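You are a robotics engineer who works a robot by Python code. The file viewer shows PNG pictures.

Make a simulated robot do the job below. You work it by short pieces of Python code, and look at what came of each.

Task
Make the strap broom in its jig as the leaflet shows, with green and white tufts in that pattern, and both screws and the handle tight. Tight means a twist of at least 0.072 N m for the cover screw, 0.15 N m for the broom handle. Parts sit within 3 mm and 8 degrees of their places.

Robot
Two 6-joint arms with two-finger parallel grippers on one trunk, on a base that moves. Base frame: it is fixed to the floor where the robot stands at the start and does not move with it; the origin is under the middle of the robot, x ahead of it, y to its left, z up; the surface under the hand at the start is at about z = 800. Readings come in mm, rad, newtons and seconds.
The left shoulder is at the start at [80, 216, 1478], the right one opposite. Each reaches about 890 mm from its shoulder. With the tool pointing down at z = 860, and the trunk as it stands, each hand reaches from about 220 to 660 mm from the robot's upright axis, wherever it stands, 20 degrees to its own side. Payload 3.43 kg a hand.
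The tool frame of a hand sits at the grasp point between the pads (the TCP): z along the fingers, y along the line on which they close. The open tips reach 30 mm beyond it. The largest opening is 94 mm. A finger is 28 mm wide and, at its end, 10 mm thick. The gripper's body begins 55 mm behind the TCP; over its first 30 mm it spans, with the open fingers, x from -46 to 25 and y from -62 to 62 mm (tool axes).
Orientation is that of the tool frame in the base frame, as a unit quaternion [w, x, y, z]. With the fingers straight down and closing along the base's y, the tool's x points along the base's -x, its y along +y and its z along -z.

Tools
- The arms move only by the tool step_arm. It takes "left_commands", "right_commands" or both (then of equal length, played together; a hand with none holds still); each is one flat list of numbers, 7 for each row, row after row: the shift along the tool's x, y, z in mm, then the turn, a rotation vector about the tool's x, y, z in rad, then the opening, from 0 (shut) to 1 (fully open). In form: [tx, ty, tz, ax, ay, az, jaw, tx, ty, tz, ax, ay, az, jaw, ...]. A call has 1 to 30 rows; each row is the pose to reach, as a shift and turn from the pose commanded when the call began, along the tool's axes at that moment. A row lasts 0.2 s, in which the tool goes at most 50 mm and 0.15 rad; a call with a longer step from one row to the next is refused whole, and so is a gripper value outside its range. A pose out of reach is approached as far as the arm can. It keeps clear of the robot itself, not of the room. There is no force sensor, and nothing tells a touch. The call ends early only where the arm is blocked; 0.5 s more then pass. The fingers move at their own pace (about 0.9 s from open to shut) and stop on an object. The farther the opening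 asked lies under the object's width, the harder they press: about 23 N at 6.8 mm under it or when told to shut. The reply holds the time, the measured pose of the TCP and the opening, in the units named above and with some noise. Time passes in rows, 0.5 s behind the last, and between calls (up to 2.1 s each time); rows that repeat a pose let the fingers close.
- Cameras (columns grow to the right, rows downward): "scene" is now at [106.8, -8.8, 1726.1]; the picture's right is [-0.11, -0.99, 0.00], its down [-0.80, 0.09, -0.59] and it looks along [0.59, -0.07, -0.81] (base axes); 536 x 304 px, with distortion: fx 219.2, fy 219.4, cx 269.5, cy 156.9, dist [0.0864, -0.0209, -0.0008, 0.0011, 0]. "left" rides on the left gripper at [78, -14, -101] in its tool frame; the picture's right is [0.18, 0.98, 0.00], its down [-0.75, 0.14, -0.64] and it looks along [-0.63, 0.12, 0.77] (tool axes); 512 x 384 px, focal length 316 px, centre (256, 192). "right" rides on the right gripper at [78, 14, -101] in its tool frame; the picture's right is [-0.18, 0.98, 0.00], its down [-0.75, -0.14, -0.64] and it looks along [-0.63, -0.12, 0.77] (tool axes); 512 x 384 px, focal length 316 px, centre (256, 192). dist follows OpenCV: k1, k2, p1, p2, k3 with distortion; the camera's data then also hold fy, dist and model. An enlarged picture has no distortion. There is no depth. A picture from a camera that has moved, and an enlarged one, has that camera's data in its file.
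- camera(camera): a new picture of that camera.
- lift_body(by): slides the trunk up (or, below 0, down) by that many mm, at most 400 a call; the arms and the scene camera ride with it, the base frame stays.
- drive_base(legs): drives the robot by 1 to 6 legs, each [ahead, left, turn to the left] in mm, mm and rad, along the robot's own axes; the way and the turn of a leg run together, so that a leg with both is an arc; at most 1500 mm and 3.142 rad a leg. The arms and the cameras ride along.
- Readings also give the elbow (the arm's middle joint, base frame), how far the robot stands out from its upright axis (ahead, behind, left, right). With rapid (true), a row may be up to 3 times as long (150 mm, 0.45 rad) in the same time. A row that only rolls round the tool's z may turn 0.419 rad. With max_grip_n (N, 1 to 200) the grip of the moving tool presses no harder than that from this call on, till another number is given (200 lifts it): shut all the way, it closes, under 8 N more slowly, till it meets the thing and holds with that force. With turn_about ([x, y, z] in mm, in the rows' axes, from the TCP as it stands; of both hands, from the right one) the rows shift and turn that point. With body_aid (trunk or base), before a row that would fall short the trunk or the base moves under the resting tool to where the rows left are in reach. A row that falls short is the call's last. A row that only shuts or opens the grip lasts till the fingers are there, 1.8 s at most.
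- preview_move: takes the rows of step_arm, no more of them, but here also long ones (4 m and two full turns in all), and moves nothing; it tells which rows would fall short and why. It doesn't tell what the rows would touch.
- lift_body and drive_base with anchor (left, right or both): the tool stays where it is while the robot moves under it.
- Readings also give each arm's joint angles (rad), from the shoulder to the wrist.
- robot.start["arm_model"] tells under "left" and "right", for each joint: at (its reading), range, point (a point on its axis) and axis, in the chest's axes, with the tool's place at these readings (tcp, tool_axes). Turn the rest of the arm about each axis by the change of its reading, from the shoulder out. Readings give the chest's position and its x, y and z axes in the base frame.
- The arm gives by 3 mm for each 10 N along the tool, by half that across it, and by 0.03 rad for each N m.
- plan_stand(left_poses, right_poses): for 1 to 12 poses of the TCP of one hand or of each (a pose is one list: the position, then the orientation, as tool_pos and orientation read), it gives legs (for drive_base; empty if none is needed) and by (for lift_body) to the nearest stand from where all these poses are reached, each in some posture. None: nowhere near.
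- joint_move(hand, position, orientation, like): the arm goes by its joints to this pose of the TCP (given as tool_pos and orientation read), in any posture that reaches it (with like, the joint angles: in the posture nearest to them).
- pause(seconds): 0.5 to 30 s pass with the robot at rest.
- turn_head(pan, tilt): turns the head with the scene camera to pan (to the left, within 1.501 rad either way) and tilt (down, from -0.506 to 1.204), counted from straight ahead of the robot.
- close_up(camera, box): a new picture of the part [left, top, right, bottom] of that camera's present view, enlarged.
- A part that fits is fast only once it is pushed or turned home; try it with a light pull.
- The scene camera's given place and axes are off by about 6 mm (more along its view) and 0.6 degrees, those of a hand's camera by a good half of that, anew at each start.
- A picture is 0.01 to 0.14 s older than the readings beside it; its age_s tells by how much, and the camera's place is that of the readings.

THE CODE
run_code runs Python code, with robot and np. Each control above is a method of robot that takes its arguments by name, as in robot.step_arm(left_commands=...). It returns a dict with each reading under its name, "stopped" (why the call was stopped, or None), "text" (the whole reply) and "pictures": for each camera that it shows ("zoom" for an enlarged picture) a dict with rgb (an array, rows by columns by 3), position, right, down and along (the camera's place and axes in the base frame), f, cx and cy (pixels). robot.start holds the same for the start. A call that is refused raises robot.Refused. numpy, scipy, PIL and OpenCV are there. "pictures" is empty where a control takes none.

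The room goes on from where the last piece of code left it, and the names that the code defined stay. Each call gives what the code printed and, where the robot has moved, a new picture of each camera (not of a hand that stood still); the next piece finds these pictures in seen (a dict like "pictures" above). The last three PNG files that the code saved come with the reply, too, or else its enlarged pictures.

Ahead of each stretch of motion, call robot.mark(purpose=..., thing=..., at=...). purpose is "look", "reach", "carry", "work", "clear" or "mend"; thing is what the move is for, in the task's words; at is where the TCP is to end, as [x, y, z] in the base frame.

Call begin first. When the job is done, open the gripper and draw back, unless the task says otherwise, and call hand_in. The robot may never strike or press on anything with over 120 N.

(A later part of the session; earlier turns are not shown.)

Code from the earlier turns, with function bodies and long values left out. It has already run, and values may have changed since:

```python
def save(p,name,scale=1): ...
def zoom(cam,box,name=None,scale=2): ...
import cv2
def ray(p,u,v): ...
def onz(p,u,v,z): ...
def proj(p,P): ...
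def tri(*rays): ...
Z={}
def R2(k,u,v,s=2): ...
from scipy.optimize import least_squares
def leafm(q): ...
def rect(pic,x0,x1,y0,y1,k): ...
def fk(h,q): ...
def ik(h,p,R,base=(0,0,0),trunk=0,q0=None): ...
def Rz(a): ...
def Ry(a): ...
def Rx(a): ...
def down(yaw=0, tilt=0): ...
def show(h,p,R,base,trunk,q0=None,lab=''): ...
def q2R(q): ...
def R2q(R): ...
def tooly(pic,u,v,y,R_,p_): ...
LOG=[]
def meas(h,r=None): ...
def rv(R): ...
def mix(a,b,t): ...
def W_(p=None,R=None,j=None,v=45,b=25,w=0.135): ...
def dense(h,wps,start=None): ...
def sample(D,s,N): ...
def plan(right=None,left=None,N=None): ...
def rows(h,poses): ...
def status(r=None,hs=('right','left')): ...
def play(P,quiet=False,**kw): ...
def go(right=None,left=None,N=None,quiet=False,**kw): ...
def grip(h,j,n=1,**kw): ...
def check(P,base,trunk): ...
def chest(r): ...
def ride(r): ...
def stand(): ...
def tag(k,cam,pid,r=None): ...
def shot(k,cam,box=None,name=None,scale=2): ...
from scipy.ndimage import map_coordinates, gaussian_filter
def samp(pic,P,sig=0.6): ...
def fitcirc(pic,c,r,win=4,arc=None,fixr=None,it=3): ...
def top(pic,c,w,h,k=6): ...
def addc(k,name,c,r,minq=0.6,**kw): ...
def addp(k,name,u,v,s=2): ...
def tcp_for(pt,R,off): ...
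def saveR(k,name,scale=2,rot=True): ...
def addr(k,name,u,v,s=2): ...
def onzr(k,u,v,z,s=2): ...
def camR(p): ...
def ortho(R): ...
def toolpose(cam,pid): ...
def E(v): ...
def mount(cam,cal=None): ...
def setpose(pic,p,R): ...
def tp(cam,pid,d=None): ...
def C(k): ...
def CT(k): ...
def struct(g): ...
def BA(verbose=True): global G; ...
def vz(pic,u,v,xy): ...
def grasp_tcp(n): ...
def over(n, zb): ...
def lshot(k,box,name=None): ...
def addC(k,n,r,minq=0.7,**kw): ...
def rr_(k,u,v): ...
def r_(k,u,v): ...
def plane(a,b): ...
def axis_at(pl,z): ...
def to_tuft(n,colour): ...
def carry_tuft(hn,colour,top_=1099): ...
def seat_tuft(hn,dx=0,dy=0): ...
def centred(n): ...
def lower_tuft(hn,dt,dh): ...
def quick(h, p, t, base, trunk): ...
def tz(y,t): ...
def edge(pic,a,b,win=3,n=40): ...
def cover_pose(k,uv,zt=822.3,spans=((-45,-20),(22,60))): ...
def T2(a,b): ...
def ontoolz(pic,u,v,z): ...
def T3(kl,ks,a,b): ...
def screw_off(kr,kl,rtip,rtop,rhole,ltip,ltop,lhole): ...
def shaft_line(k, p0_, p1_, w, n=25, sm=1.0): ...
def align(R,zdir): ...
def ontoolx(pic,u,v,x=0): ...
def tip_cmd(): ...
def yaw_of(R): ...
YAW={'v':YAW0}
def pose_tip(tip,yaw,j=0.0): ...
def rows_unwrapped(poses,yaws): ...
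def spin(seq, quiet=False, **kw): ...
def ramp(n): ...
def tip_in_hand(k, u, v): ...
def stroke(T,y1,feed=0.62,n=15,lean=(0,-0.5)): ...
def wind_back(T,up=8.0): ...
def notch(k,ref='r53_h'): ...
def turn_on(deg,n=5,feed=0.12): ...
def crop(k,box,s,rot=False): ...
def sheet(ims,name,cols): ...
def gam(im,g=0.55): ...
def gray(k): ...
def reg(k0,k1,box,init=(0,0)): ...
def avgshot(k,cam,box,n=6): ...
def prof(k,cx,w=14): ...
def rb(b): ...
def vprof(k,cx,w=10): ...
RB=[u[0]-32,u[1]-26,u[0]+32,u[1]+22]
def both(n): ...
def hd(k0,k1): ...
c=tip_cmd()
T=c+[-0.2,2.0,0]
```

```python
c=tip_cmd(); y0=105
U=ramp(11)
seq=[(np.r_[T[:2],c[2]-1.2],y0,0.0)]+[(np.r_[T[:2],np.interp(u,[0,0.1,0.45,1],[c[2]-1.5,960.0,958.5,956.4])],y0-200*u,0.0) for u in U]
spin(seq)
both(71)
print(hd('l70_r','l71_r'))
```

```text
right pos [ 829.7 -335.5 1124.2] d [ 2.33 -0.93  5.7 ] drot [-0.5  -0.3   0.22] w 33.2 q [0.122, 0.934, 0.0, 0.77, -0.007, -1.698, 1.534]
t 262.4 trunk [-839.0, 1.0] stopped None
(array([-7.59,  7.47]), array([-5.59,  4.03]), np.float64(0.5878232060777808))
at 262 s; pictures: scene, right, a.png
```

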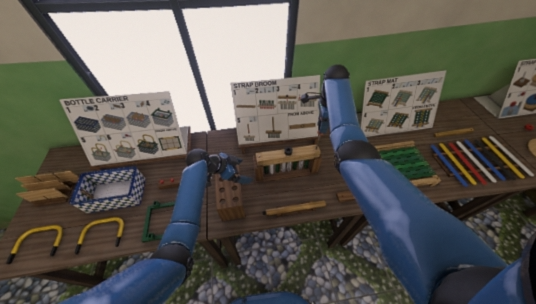

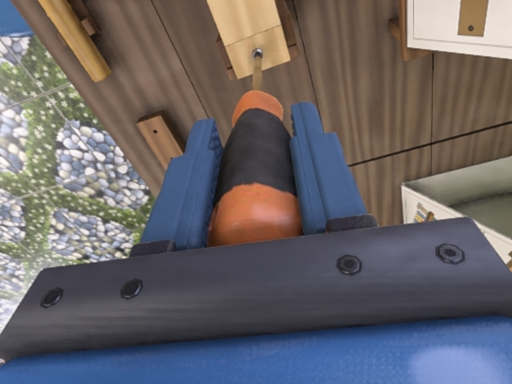

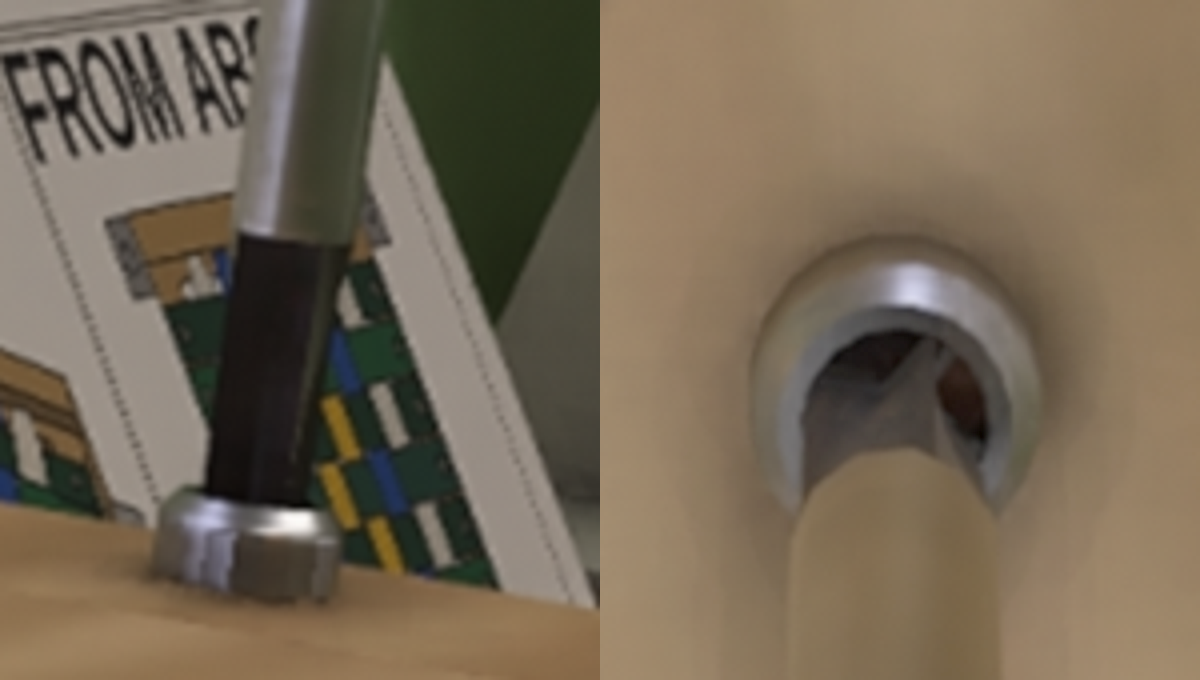

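```python
avgshot('l71_r','left',RB,10)
turn_on(78,n=6,feed=0.1)
both(72); avgshot('l72_r','left',RB,10)
print(hd('l71_r','l72_r'))
shot('r72_h','right',[150,30,370,245]); notch('r72_h')
sheet([crop('l%d_r'%n,(215,165,295,220),7,True) for n in (69,70,71,72)],'b.png',2)
```

```text
right pos [ 832.6 -337.3 1122.8] d [ 3.8  -1.86  4.4 ] drot [-0.35  0.09  0.11] w 33.2 q [0.122, 0.948, 0.0, 0.742, -0.007, -1.689, 2.899]
t 263.9 trunk [-839.0, 1.0] stopped None
(array([ 2.15, -0.22]), array([ 1.33, -0.87]), np.float64(0.11075915820441623))
seam shift px 0 height 2.5504477318477834
at 264 s; pictures: scene, right, a.png, b.png
```

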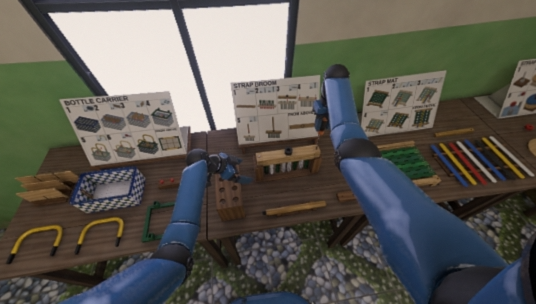

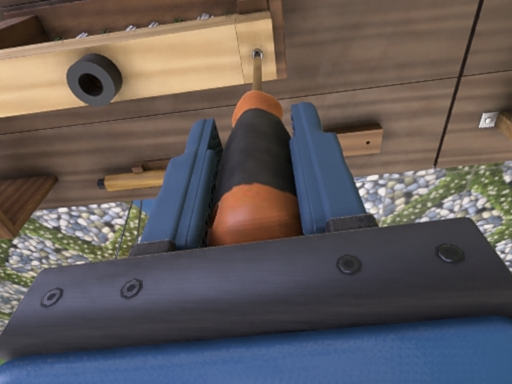

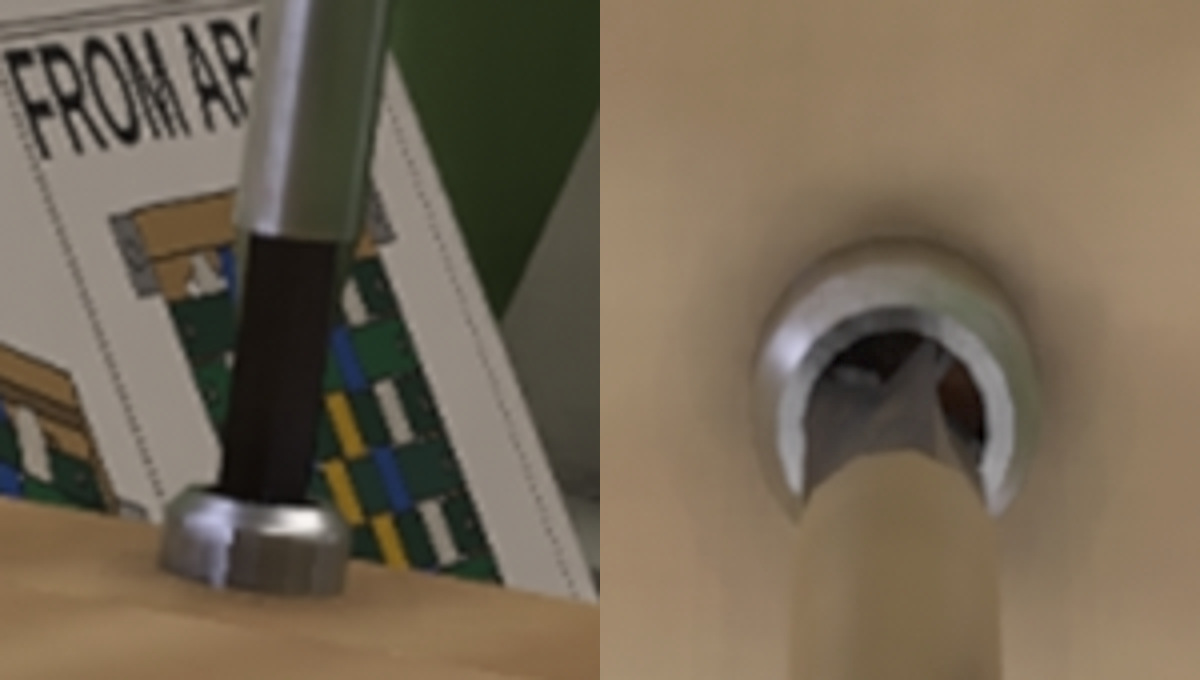

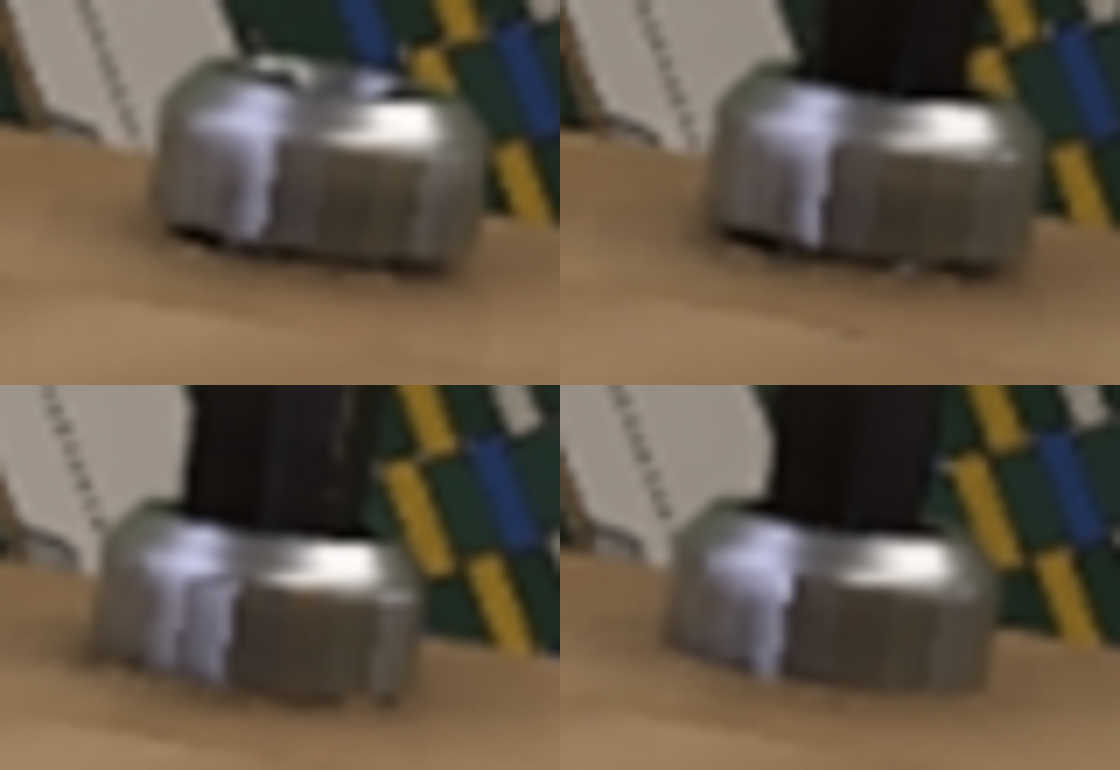

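```python
YA=-173+188
c=tip_cmd(); y0=YAW['v']; top_=968.0
seq=[(c+[0,0,4],y0,0.0),(c+[0,0,9],y0,0.0),(np.r_[c[:2],top_],y0,0.0)]+[(np.r_[T[:2],top_],y0+(YA-y0)*u,0.0) for u in ramp(9)]
seq+=[(np.r_[T[:2],965.5],YA,0.0),(np.r_[T[:2],963.0],YA,0.0),(np.r_[T[:2],961.8],YA,0.0)]
spin(seq)
both(73)
```

```text
right pos [ 829.7 -336.8 1122.5] d [ 3.33 -0.28 -1.4 ] drot [-0.31 -0.27 -0.18] w 33.2 q [0.126, 0.923, 0.0, 0.796, -0.005, -1.714, -0.382]
t 267.2 trunk [-839.0, 1.0] stopped None
at 267 s; pictures: scene, right, a.png
```

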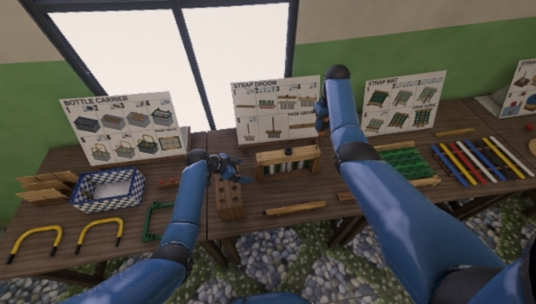

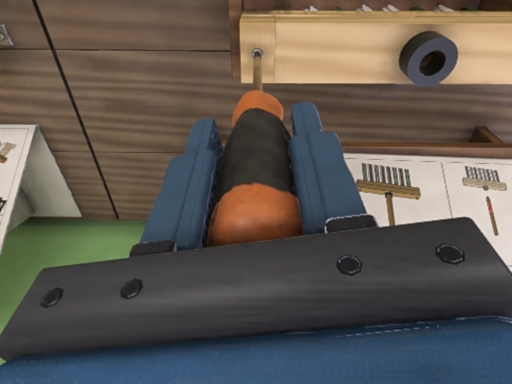

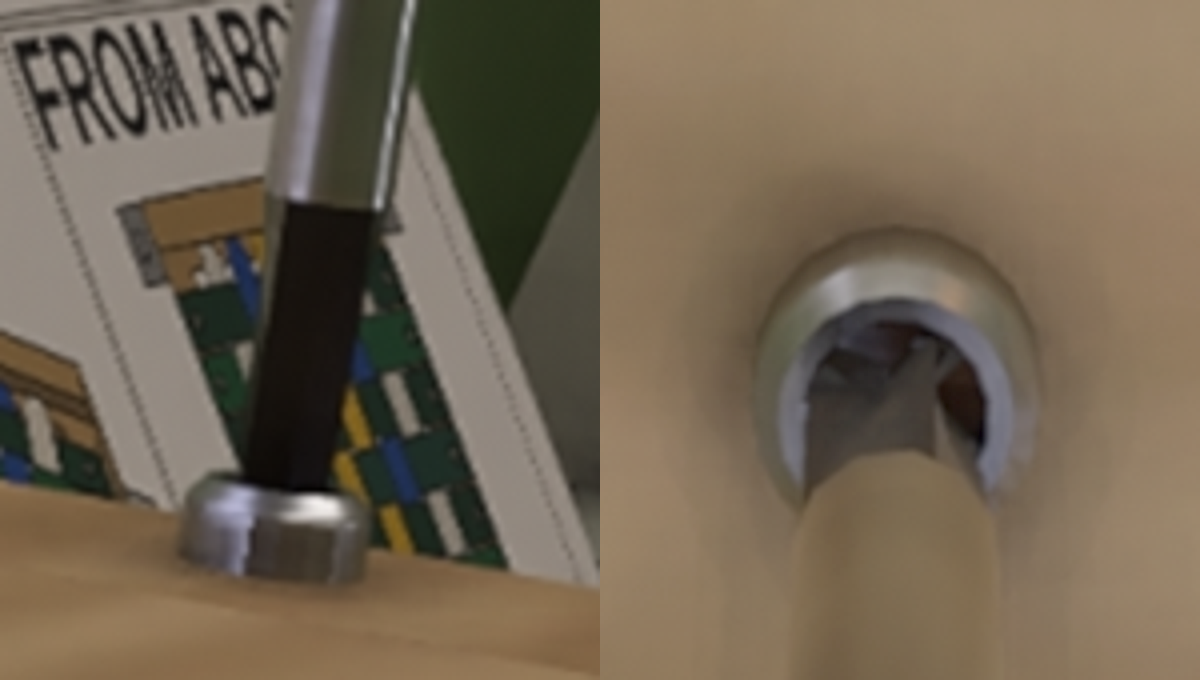

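```python
y0=YAW['v']
seq=[(np.r_[T[:2],960.0],y0,0.0),(np.r_[T[:2],958.0],y0-4,0.0),(np.r_[T[:2],956.6],y0-10,0.0)]+[(np.r_[T[:2],956.3],y0-10-90*u,0.0) for u in ramp(6)]
spin(seq)
both(74); avgshot('l74_r','left',RB,10)
print(hd('l72_r','l74_r'))
shot('r74_h','right',[150,30,370,245]); notch('r74_h')
sheet([crop('l%d_r'%n,(215,165,295,220),7,True) for n in (71,72,73,74)],'b.png',2)
```

```text
right pos [ 829.9 -335.6 1122.5] d [ 2.76 -0.98  4.1 ] drot [-0.32 -0.18  0.19] w 33.2 q [0.124, 0.934, 0.0, 0.766, -0.005, -1.698, 1.36]
t 269.4 trunk [-839.0, 1.0] stopped None
(array([0.47, 1.06]), array([0.4 , 0.24]), np.float64(0.14045660580136488))
seam shift px 0 height 2.705781795684077
at 269 s; pictures: scene, right, a.png, b.png
```

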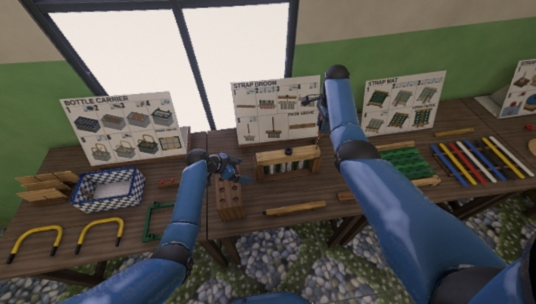

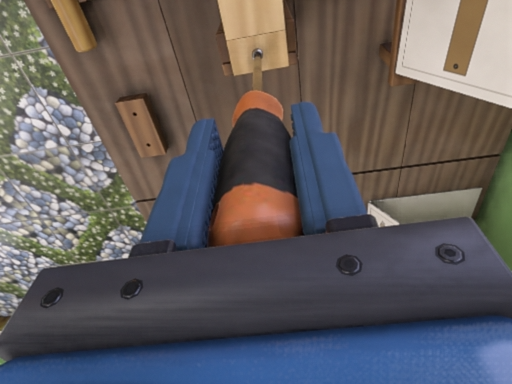

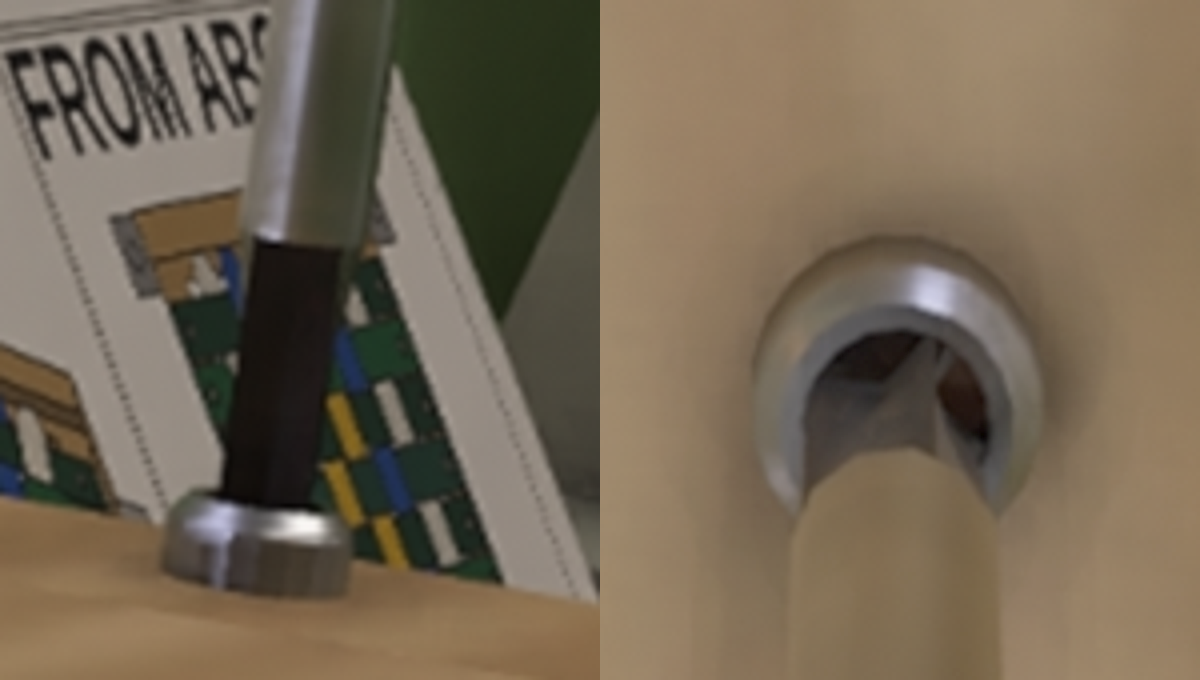

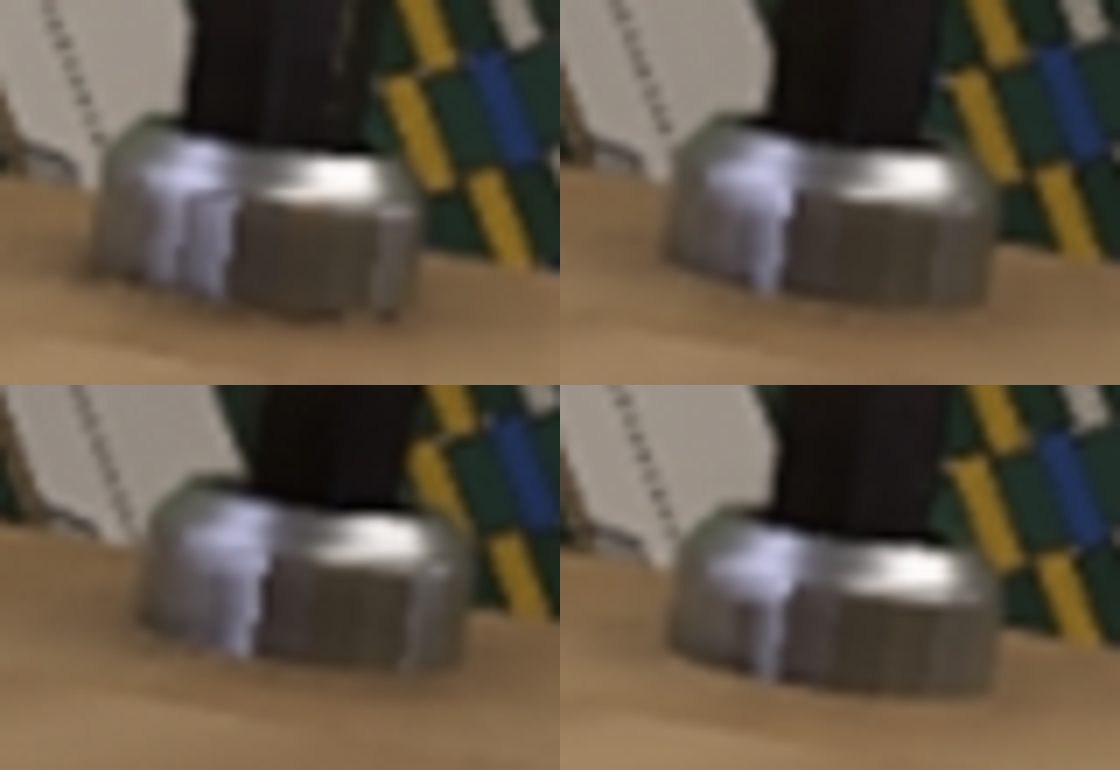

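```python
np.set_printoptions(linewidth=200)
for k,cx in (('l66_r',258),('l67_r',258),('l70_r',260),('l71_r',252),('l72_r',254),('l73_r',258.5),('l74_r',254.5)):
    rgb=Z[k]['rgb'][::-1,::-1].astype(float); x0=int(round(cx))
    g=rgb[170:215,x0+1:x0+9].mean(1); lum=g.mean(1); red=g[:,0]-g[:,2]
    d=np.gradient(gaussian_filter(lum,0.5)); w=np.clip(d[:22],0,None)**3; top_=(w*np.arange(22)).sum()/w.sum()
    d2=np.gradient(gaussian_filter(g[:,0],0.5)); a=int(top_+15); w=np.clip(d2[a:a+12],0,None)**3; ft=(w*np.arange(a,min(a+12,45))).sum()/w.sum()
    print(k,round(top_,2),round(ft,2),'h',round((ft-top_)/5.9,3), np.round(g[a:a+13,0]))
for k,cx in (('l52_t',247),('l53_t',249),('l54_t',253),('l55_t',247),('l56_t',247),('l57_t',246),('l61_t',241),('l62_t',250)):
    rgb=Z[k]['rgb'][::-1,::-1].astype(float); x0=int(round(cx))
    g=rgb[225:315,x0+2:x0+18].mean(1); lum=g.mean(1)
    d=np.gradient(gaussian_filter(lum,0.7)); w=np.clip(d[:40],0,None)**3; top_=(w*np.arange(40)).sum()/w.sum()
    d2=np.gradient(gaussian_filter(g[:,0],0.7)); a=int(top_+34); w=np.clip(d2[a:a+18],0,None)**3; ft=(w*np.arange(a,a+len(w))).sum()/w.sum()
    print(k,round(top_,2),round(ft,2),'h',round((ft-top_)/11.6,3), np.round(g[a:a+18,0]))
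```

```text
l66_r 5.18 31.0 h 4.377 [78. 75. 73. 69. 65. 62. 59. 53. 46. 37. 25. 27. 39.]
l67_r 8.0 33.0 h 4.238 [76. 72. 68. 64. 63. 63. 64. 62. 53. 44. 37. 35. 42.]
l70_r 9.22 33.86 h 4.175 [ 60.  58.  58.  59.  59.  61.  61.  56.  55.  66.  79.  90. 100.]
l71_r 16.74 41.07 h 4.124 [ 63.  62.  62.  62.  63.  64.  66.  66.  66.  74.  93. 111. 122.]
l72_r 16.34 38.91 h 3.826 [ 61.  61.  61.  63.  64.  64.  67.  78.  95. 107. 112. 119. 127.]
l73_r 13.18 35.44 h 3.773 [ 58.  59.  60.  60.  61.  62.  66.  81.  98. 107. 111. 117. 124.]
l74_r 17.37 39.08 h 3.68 [ 63.  64.  64.  65.  66.  66.  72.  96. 119. 128. 130. 133. 137.]
l52_t 15.85 65.76 h 4.302 [77. 75. 73. 70. 66. 61. 57. 54. 52. 47. 38. 29. 27. 26. 23. 21. 28. 43.]
l53_t 23.65 70.21 h 4.014 [ 61.  57.  54.  53.  51.  49.  48.  48.  48.  46.  40.  41.  55.  74.  90. 101. 110. 116.]
l54_t 21.1 68.22 h 4.062 [ 58.  54.  51.  50.  48.  48.  47.  46.  45.  45.  46.  52.  62.  77.  90.  99. 107. 112.]
l55_t 27.55 71.21 h 3.763 [ 59.  58.  56.  54.  53.  53.  52.  51.  49.  61.  88.  96.  98. 105. 116. 124. 128. 131.]
l56_t 28.34 70.53 h 3.637 [ 58.  57.  56.  55.  54.  54.  53.  49.  68. 107. 121. 122. 124. 128. 133. 137. 139. 141.]
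l57_t 28.77 70.6 h 3.606 [ 50.  48.  48.  47.  46.  46.  46.  42.  57.  90. 103. 105. 108. 112. 116. 119. 121. 124.]
l61_t 32.71 74.53 h 3.605 [ 53.  52.  51.  50.  50.  50.  49.  45.  62.  99. 113. 112. 114. 117. 122. 126. 130. 132.]
l62_t 26.13 67.87 h 3.598 [ 52.  50.  50.  49.  49.  49.  50.  60.  89. 110. 113. 116. 121. 127. 131. 134. 135. 137.]
at 269 s; pictures: none, as the robot has not moved
```

```python
turn_on(52,n=4,feed=0.05)
both(75); avgshot('l75_r','left',RB,10)
print(hd('l74_r','l75_r'))
shot('r75_h','right',[150,30,370,245]); notch('r75_h')
sheet([crop('l%d_r'%n,(215,165,295,220),7,True) for n in (74,75)],'b.png',2)
def hgt(k,cx):
    rgb=Z[k]['rgb'][::-1,::-1].astype(float); x0=int(round(cx))
    g=rgb[170:215,x0+1:x0+9].mean(1); lum=g.mean(1)
    d=np.gradient(gaussian_filter(lum,0.5)); w=np.clip(d[:22],0,None)**3; top_=(w*np.arange(22)).sum()/w.sum()
    d2=np.gradient(gaussian_filter(g[:,0],0.5)); a=int(top_+15); w=np.clip(d2[a:a+12],0,None)**3; ft=(w*np.arange(a,min(a+12,45))).sum()/w.sum()
    return (ft-top_)/5.9
print(hgt('l74_r',254.5),hgt('l75_r',254.5+hd('l74_r','l75_r')[0][0]))
```

```text
right pos [ 831.2 -336.  1122.1] d [ 2.9  -1.21  3.75] drot [-0.43 -0.17  0.33] w 33.2 q [0.122, 0.941, 0.0, 0.754, -0.005, -1.693, 2.265]
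t 270.6 trunk [-839.0, 1.0] stopped None
(array([-1.1,  0.2]), array([ 0.05, -0.03]), np.float64(0.038582967312804584))
seam shift px 0 height 2.676463097363606
3.680178794171569 3.623083094629896
at 271 s; pictures: scene, right, a.png, b.png
```

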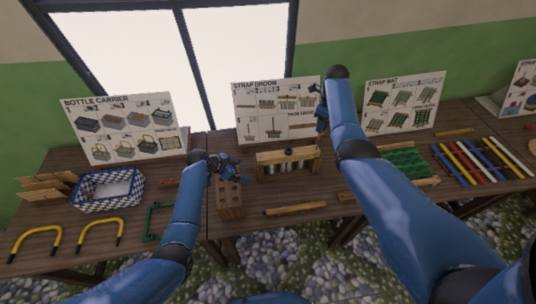

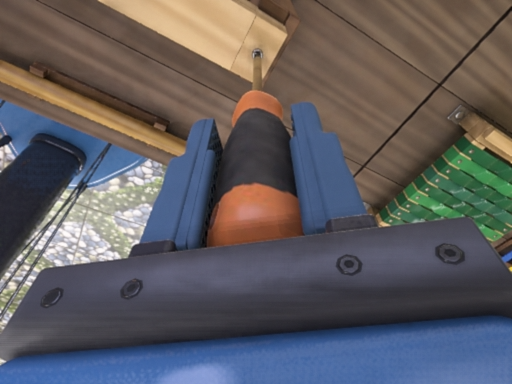

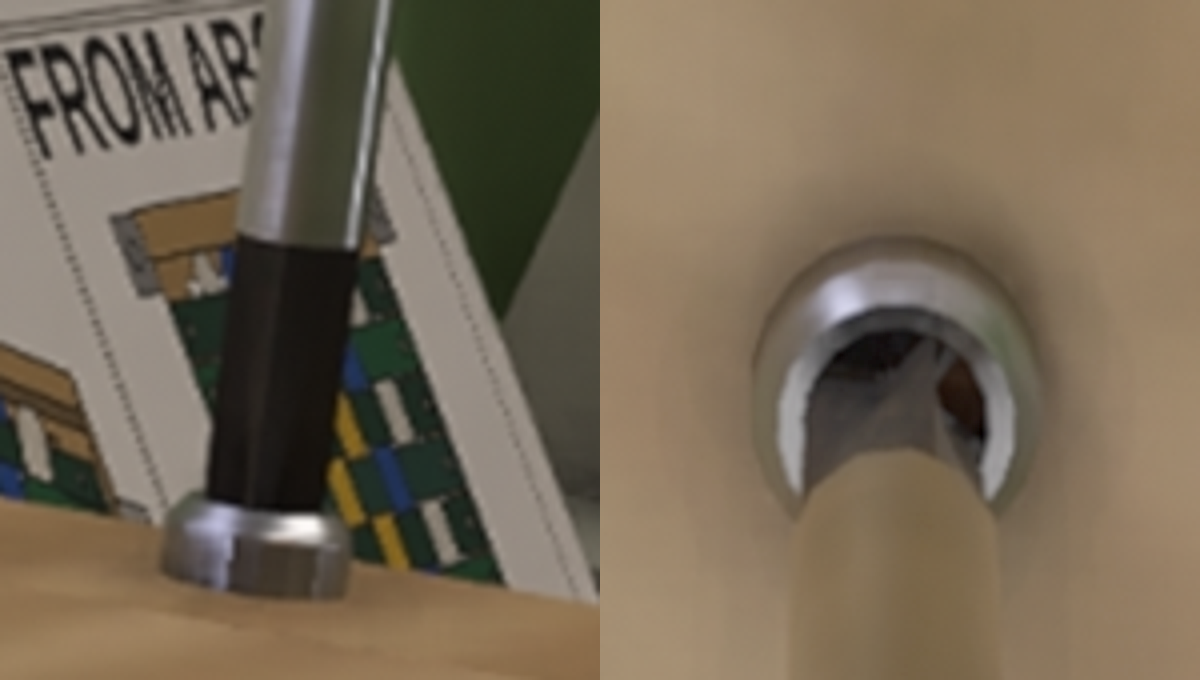

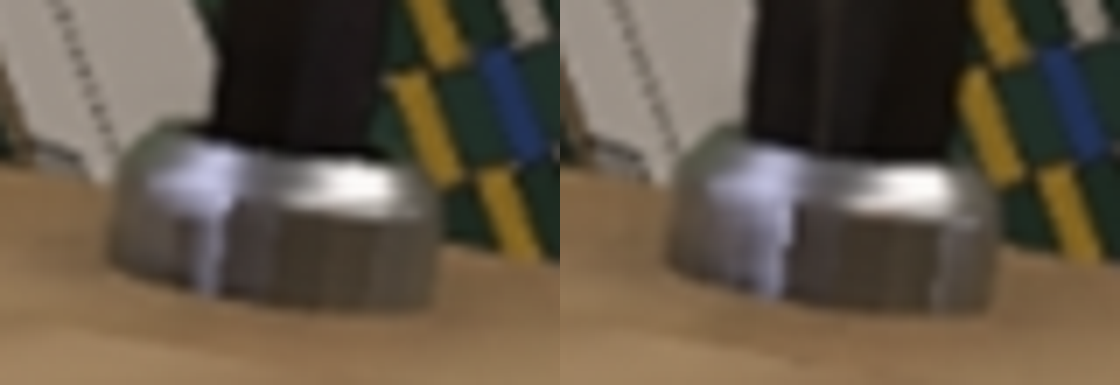

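```python
avgshot('r75_a','right',[241,38,273,62],6)
turn_on(36,n=3,feed=0.0)
both(76); avgshot('l76_r','left',RB,10); avgshot('r76_a','right',[241,38,273,62],6)
print(hd('l75_r','l76_r'), hgt('l76_r',254.5+hd('l74_r','l76_r')[0][0]))
shot('r76_h','right',[150,30,370,245]); notch('r76_h')
sheet([crop('l%d_r'%n,(215,165,295,220),7,True) for n in (75,76)],'b.png',2)
sheet([gam(crop('r%d_t'%n,(215,140,305,230),4),0.5) for n in (67,72,74,75,76)],'c.png',3)
```

```text
right pos [ 831.9 -335.7 1121.3] d [ 3.1  -0.26  2.95] drot [-0.46 -0.03 -0.  ] w 33.2 q [0.122, 0.946, 0.0, 0.744, -0.007, -1.689, 2.899]
t 271.7 trunk [-839.0, 1.0] stopped None
(array([0.5 , 0.42]), array([-0.51,  0.06]), np.float64(0.0623832548333737)) 3.5954692433663813
seam shift px 0 height 2.7263604422966705
at 272 s; pictures: scene, right, a.png, b.png, c.png
```

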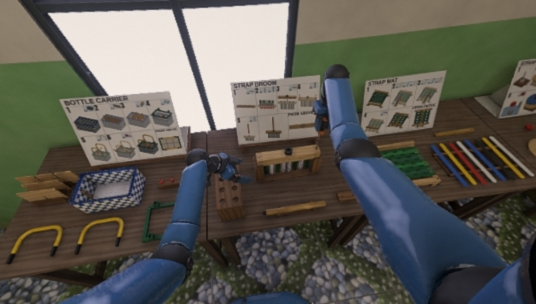

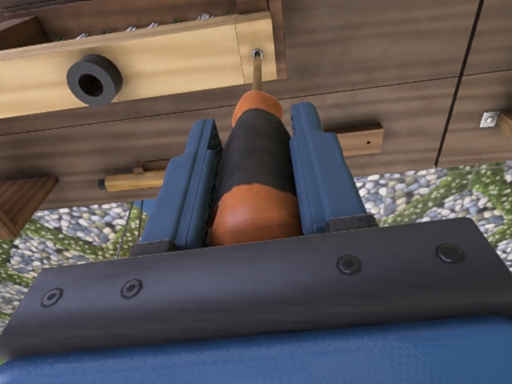

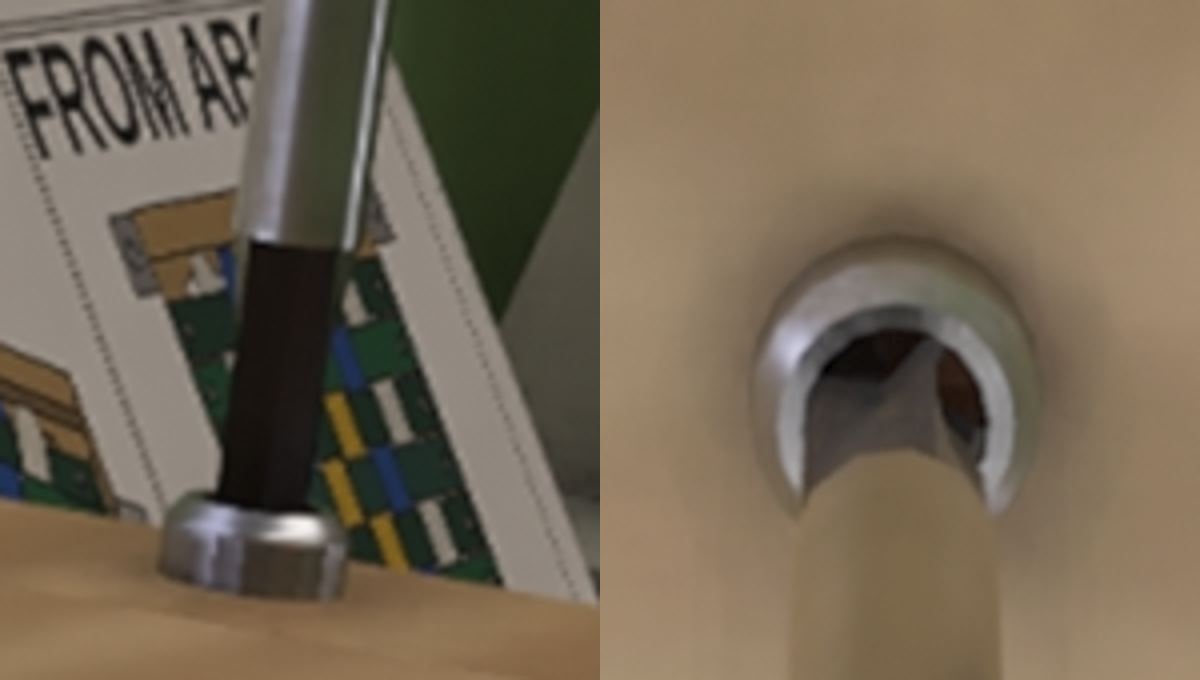

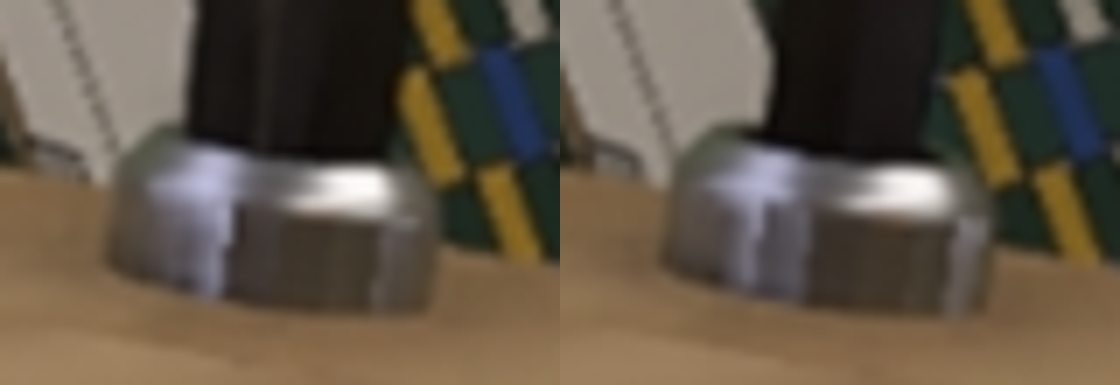

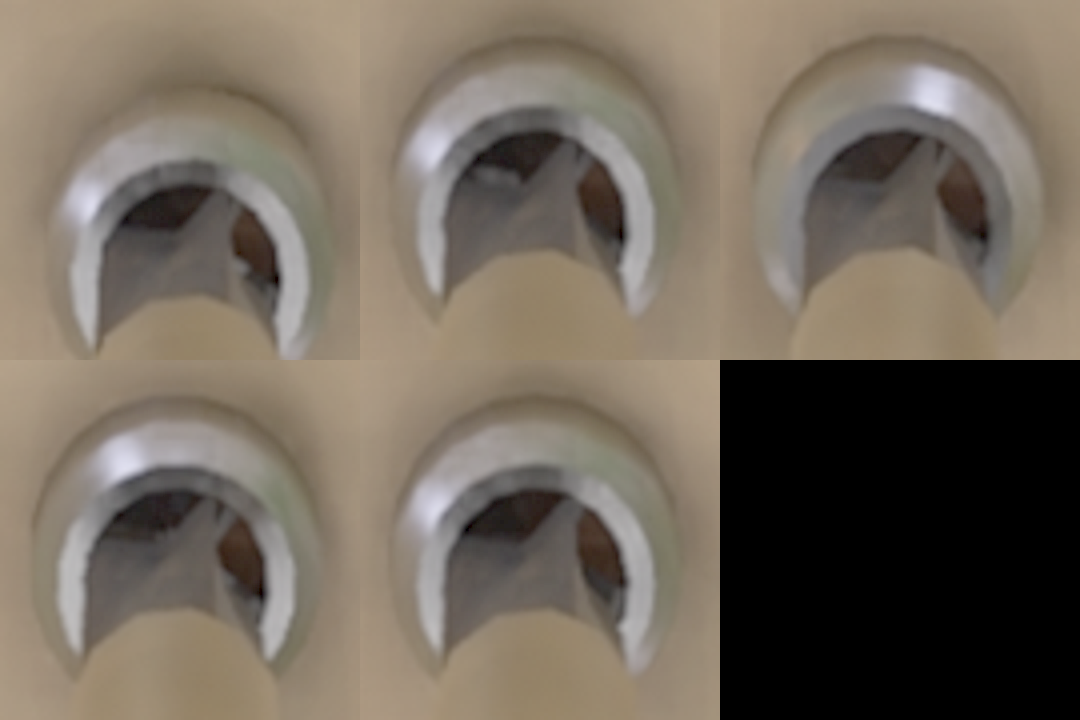

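```python
def g0(k): return cv2.cvtColor(Z[k]['rgb'].astype(np.uint8),cv2.COLOR_RGB2GRAY).astype(np.float32)
def posediff(k0,k1,regions,sig=(3,1.2)):
    c0=C(k0); a,b=g0(k0),g0(k1); x=np.zeros(6); piv=np.array([831.,-337,1122])
    for s_ in sig:
        A=gaussian_filter(a,s_)-gaussian_filter(a,12); B=gaussian_filter(b,s_)-gaussian_filter(b,12); PP=[];VV=[]
        for box,z in regions:
            us,vs=np.meshgrid(np.arange(box[0],box[2],2),np.arange(box[1],box[3],2)); us=us.ravel(); vs=vs.ravel()
            d=c0['along'][None]+np.outer((us-c0['cx'])/c0['f'],c0['right'])+np.outer((vs-c0['cy'])/c0['f'],c0['down'])
            PP.append(c0['position']+d*((z-c0['position'][2])/d[:,2])[:,None]); VV.append(A[vs,us])
        def f(x):
            Q=E(x[3:]/1000); c=dict(c0); c['position']=piv+Q@(c0['position']-piv)+x[:3]
            for n in ('right','down','along'): c[n]=Q@c0[n]
            out=[]
            for P_,V in zip(PP,VV):
                u=proj(c,P_); v=map_coordinates(B,[u[:,1],u[:,0]],order=1,mode='nearest'); out.append(v*(v@V)/(v@v)-V)
            return np.concatenate(out)
        x=least_squares(f,x+0.01,diff_step=None,loss='soft_l1',f_scale=3).x
    return x
regs=[((5,8,200,75),958.3),((10,112,190,150),799.6),((380,10,505,150),799.6),((400,230,505,245),799.6)]
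for k in ('r68_h','r76_h'): print(k,posediff('r72_h',k,regs[:3]))
sheet([crop(k,(0,0,512,384),1) for k in ('r68_h','r72_h','r76_h')],'a.png',2)
for r,c in LOG[-14:]:
    print(r['clock'],r['right_joint angles'])
rr=[robot.camera(camera='right') for _ in range(3)]
print([list(r.keys()) for r in rr][0]); print([r.get('right_joint angles') for r in rr])
```

```text
r68_h [ 1.8  -1.15  4.28  9.03 -0.19  0.95]
r76_h [-0.11  0.68 -0.8  -2.47  0.14 -2.25]
237.1 [0.129, 0.946, 0.0, 0.771, -0.007, -1.714, -1.962]
240.9 [0.122, 0.949, 0.0, 0.745, -0.005, -1.693, 2.901]
244.2 [0.129, 0.951, 0.0, 0.761, -0.003, -1.712, -1.958]
248.2 [0.126, 0.96, 0.0, 0.723, 0.0, -1.688, 2.899]
251.5 [0.131, 0.944, 0.0, 0.773, -0.005, -1.712, -1.96]
255.3 [0.124, 0.963, 0.0, 0.723, -0.002, -1.688, 2.892]
258.8 [0.129, 0.939, 0.0, 0.782, -0.003, -1.721, -1.96]
259.6 [0.126, 0.937, 0.0, 0.77, -0.003, -1.707, -1.953]
262.4 [0.122, 0.934, 0.0, 0.77, -0.007, -1.698, 1.534]
263.9 [0.122, 0.948, 0.0, 0.742, -0.007, -1.689, 2.899]
267.2 [0.126, 0.923, 0.0, 0.796, -0.005, -1.714, -0.382]
269.4 [0.124, 0.934, 0.0, 0.766, -0.005, -1.698, 1.36]
270.6 [0.122, 0.941, 0.0, 0.754, -0.005, -1.693, 2.265]
271.7 [0.122, 0.946, 0.0, 0.744, -0.007, -1.689, 2.899]
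['stopped', 'text', 'taken', 'pictures']
[None, None, None]
at 272 s; pictures: a.png
```

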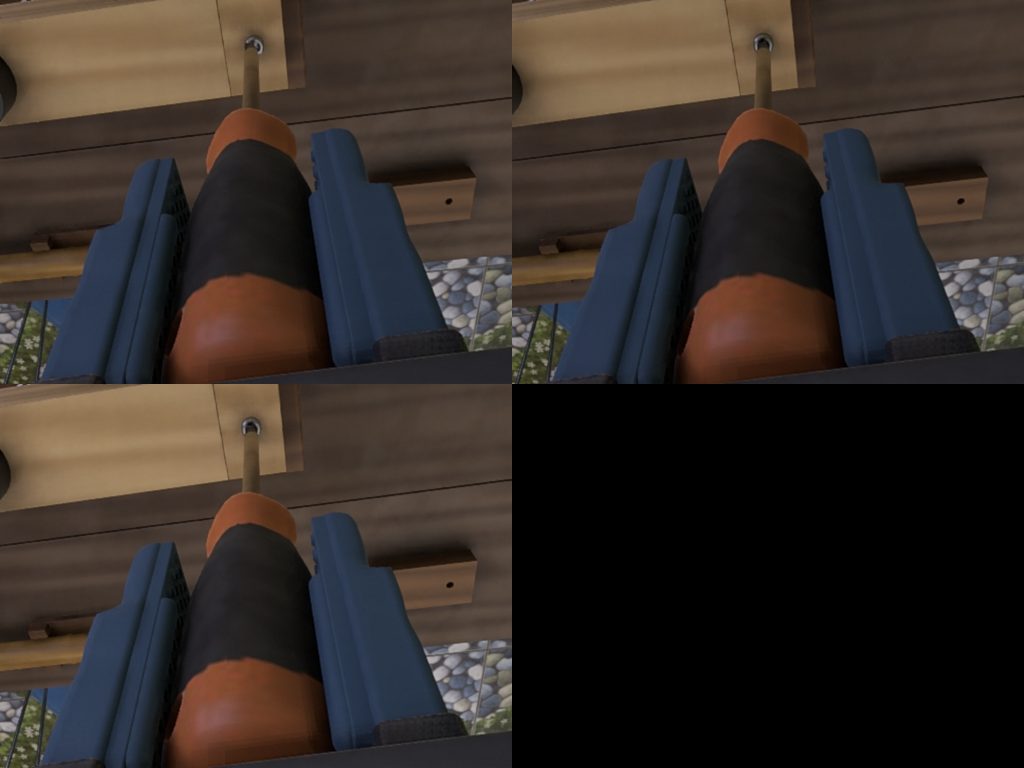

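```python
def regs_(k0,k1):
    out={}
    for nme,box in (('junction',(250,90,280,135)),('headtop',(232,175,280,192)),('corner',(345,205,395,250)),('socket',(60,130,135,200)),('barseam',(290,300,345,375)),('jig',(380,300,500,380)),('bg',(120,10,240,140))):
        out[nme]=reg(k0,k1,box)[0]
    print(k0,k1,' '.join('%s %.2f,%.2f'%(n,*v) for n,v in out.items()))
for a,b in ((64,65),(65,66),(66,67),(67,72),(72,76),(72,74),(74,75),(75,76),(74,76)): regs_('l%d_r'%a,'l%d_r'%b)
saveR('l76_r','a.png')
```

```text
l64_r l65_r junction 0.91,1.50 headtop 1.10,1.73 corner 1.30,-1.02 socket 1.91,-1.69 barseam 1.34,-1.46 jig 0.78,-0.64 bg 0.77,-0.83
l65_r l66_r junction -0.33,2.65 headtop -0.65,2.99 corner -0.20,-0.01 socket -0.20,0.02 barseam -0.10,-0.06 jig 0.13,-0.05 bg 0.14,-0.01
l66_r l67_r junction -0.65,2.24 headtop -0.23,2.81 corner 0.16,-0.34 socket 0.06,-0.33 barseam -0.05,-0.21 jig 0.08,-0.36 bg -0.06,-0.40
l67_r l72_r junction -2.77,8.98 headtop -4.71,8.35 corner -3.40,1.67 socket -3.75,2.62 barseam -3.20,1.84 jig -1.50,1.29 bg -1.41,1.64
l72_r l76_r junction -0.54,1.72 headtop -0.13,1.64 corner -0.02,0.24 socket -0.07,0.32 barseam 0.10,0.24 jig -0.06,-0.01 bg -0.19,-0.01
l72_r l74_r junction 1.25,1.59 headtop 0.47,1.10 corner 0.65,0.23 socket 0.60,0.01 barseam 0.64,0.10 jig 0.24,0.24 bg 0.21,0.20
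l74_r l75_r junction -1.63,-0.14 headtop -0.57,0.34 corner -0.10,-0.03 socket -0.11,0.13 barseam -0.15,0.16 jig 0.13,-0.22 bg 0.06,-0.23
l75_r l76_r junction -0.61,0.16 headtop 0.05,0.34 corner -0.58,0.04 socket -0.58,0.17 barseam -0.36,-0.04 jig -0.41,-0.05 bg -0.49,-0.02
l74_r l76_r junction -1.96,0.23 headtop -0.55,0.54 corner -0.68,0.01 socket -0.69,0.32 barseam -0.66,0.22 jig -0.29,-0.26 bg -0.41,-0.23
at 272 s; pictures: a.png
```

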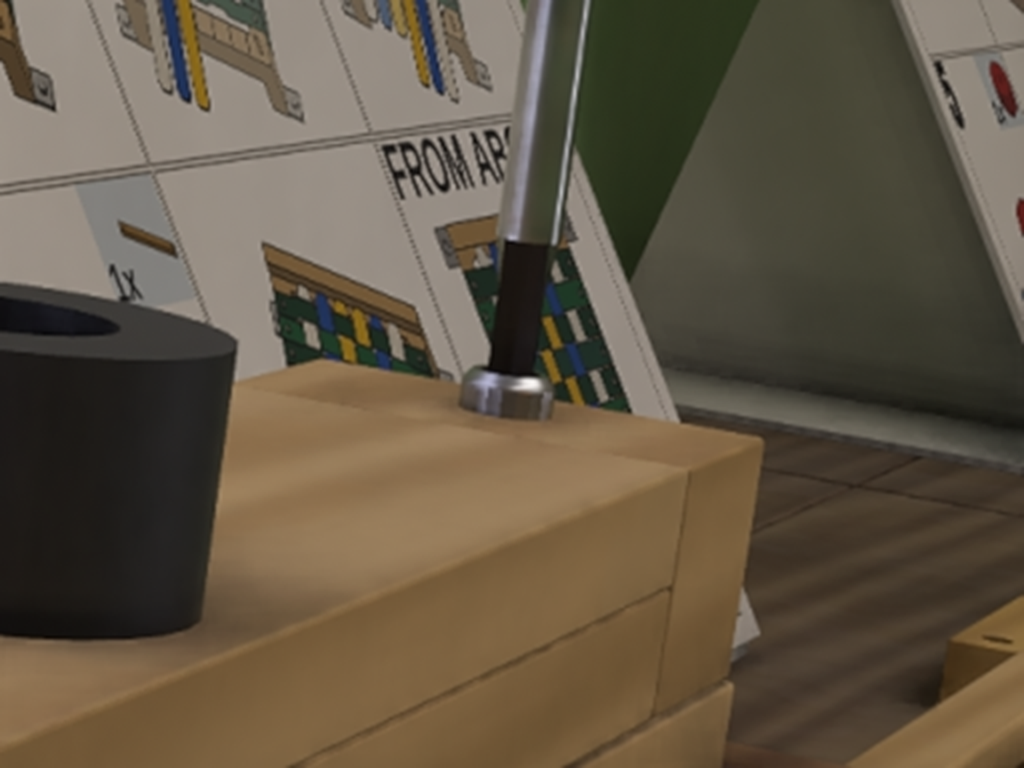

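```python
def reseat(T,YA,top_,zin):
    c=tip_cmd(); y0=YAW['v']; n=int(np.ceil(abs(YA-y0)/23.5))+1
    seq=[(c+[0,0,4],y0,0.0),(c+[0,0,9],y0,0.0),(np.r_[c[:2],top_],y0,0.0)]+[(np.r_[T[:2],top_],y0+(YA-y0)*u,0.0) for u in ramp(n)]
    seq+=[(np.r_[T[:2],zin+3.7],YA,0.0),(np.r_[T[:2],zin+1.2],YA,0.0),(np.r_[T[:2],zin],YA,0.0)]
    return spin(seq)
reseat(T,105,967.8,961.5)
both(77)
```

```text
right pos [ 831.6 -337.3 1122. ] d [ 3.42 -0.23 -1.6 ] drot [-0.18  0.14  0.11] w 33.2 q [0.126, 0.944, 0.0, 0.747, -0.003, -1.695, -1.958]
t 276.2 trunk [-839.0, 1.0] stopped None
at 276 s; pictures: scene, right, a.png
```

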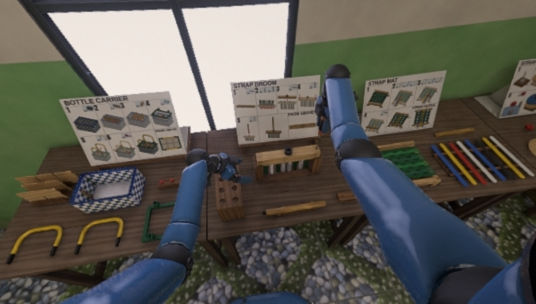

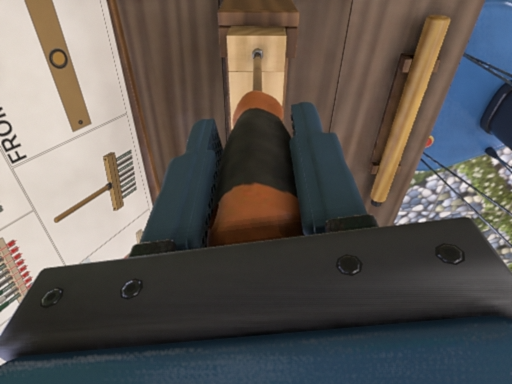

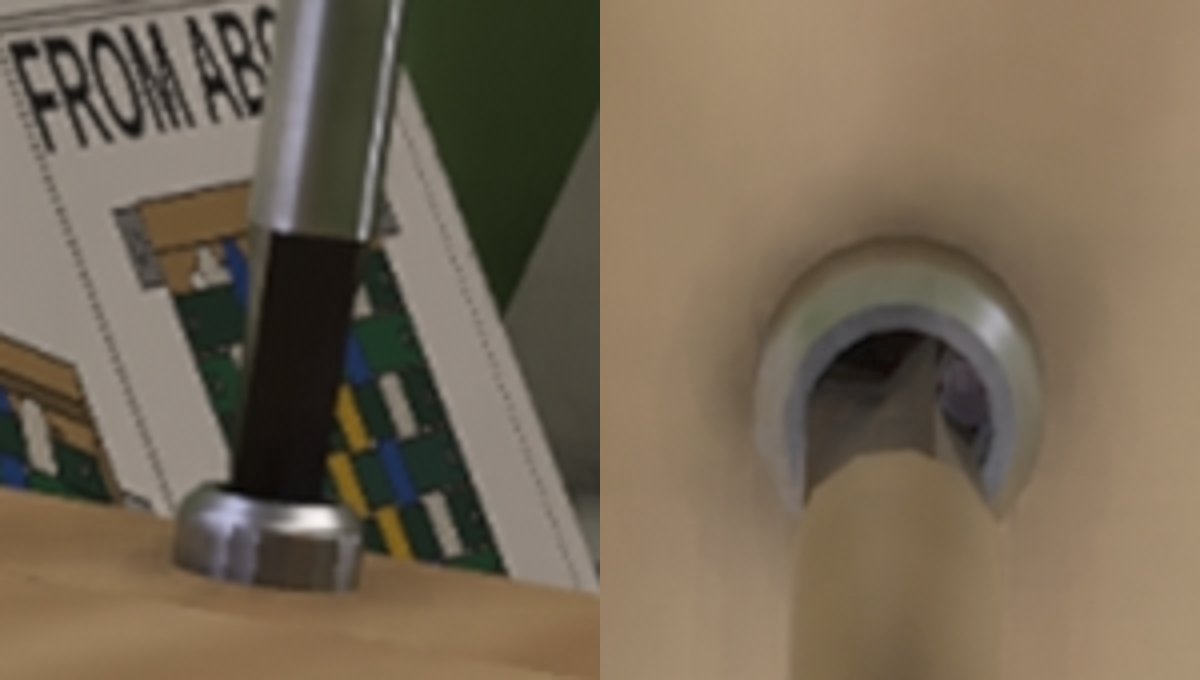

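```python
y0=YAW['v']
seq=[(np.r_[T[:2],959.8],y0,0.0),(np.r_[T[:2],957.8],y0-3,0.0),(np.r_[T[:2],956.4],y0-8,0.0)]+[(np.r_[T[:2],956.2-0.2*u],y0-8-115*u,0.0) for u in ramp(7)]
spin(seq)
both(78); avgshot('l78_r','left',RB,10); regs_('l76_r','l78_r')
shot('r78_h','right',[150,30,370,245]); notch('r78_h')
print(hgt('l78_r',254.5+hd('l74_r','l78_r')[0][0]))
```

```text
right pos [ 829.  -338.  1122.3] d [ 2.78 -2.23  4.2 ] drot [-0.36 -0.06  0.64] w 33.2 q [0.124, 0.939, 0.0, 0.756, -0.005, -1.696, 0.18]
t 278.5 trunk [-839.0, 1.0] stopped None
l76_r l78_r junction 1.38,1.30 headtop -0.55,0.97 corner 0.14,1.09 socket -0.09,1.00 barseam 0.27,0.70 jig -0.12,0.83 bg -0.02,0.99
seam shift px 0 height 2.5818894438455118
3.582209643991644
at 278 s; pictures: scene, right, a.png
```

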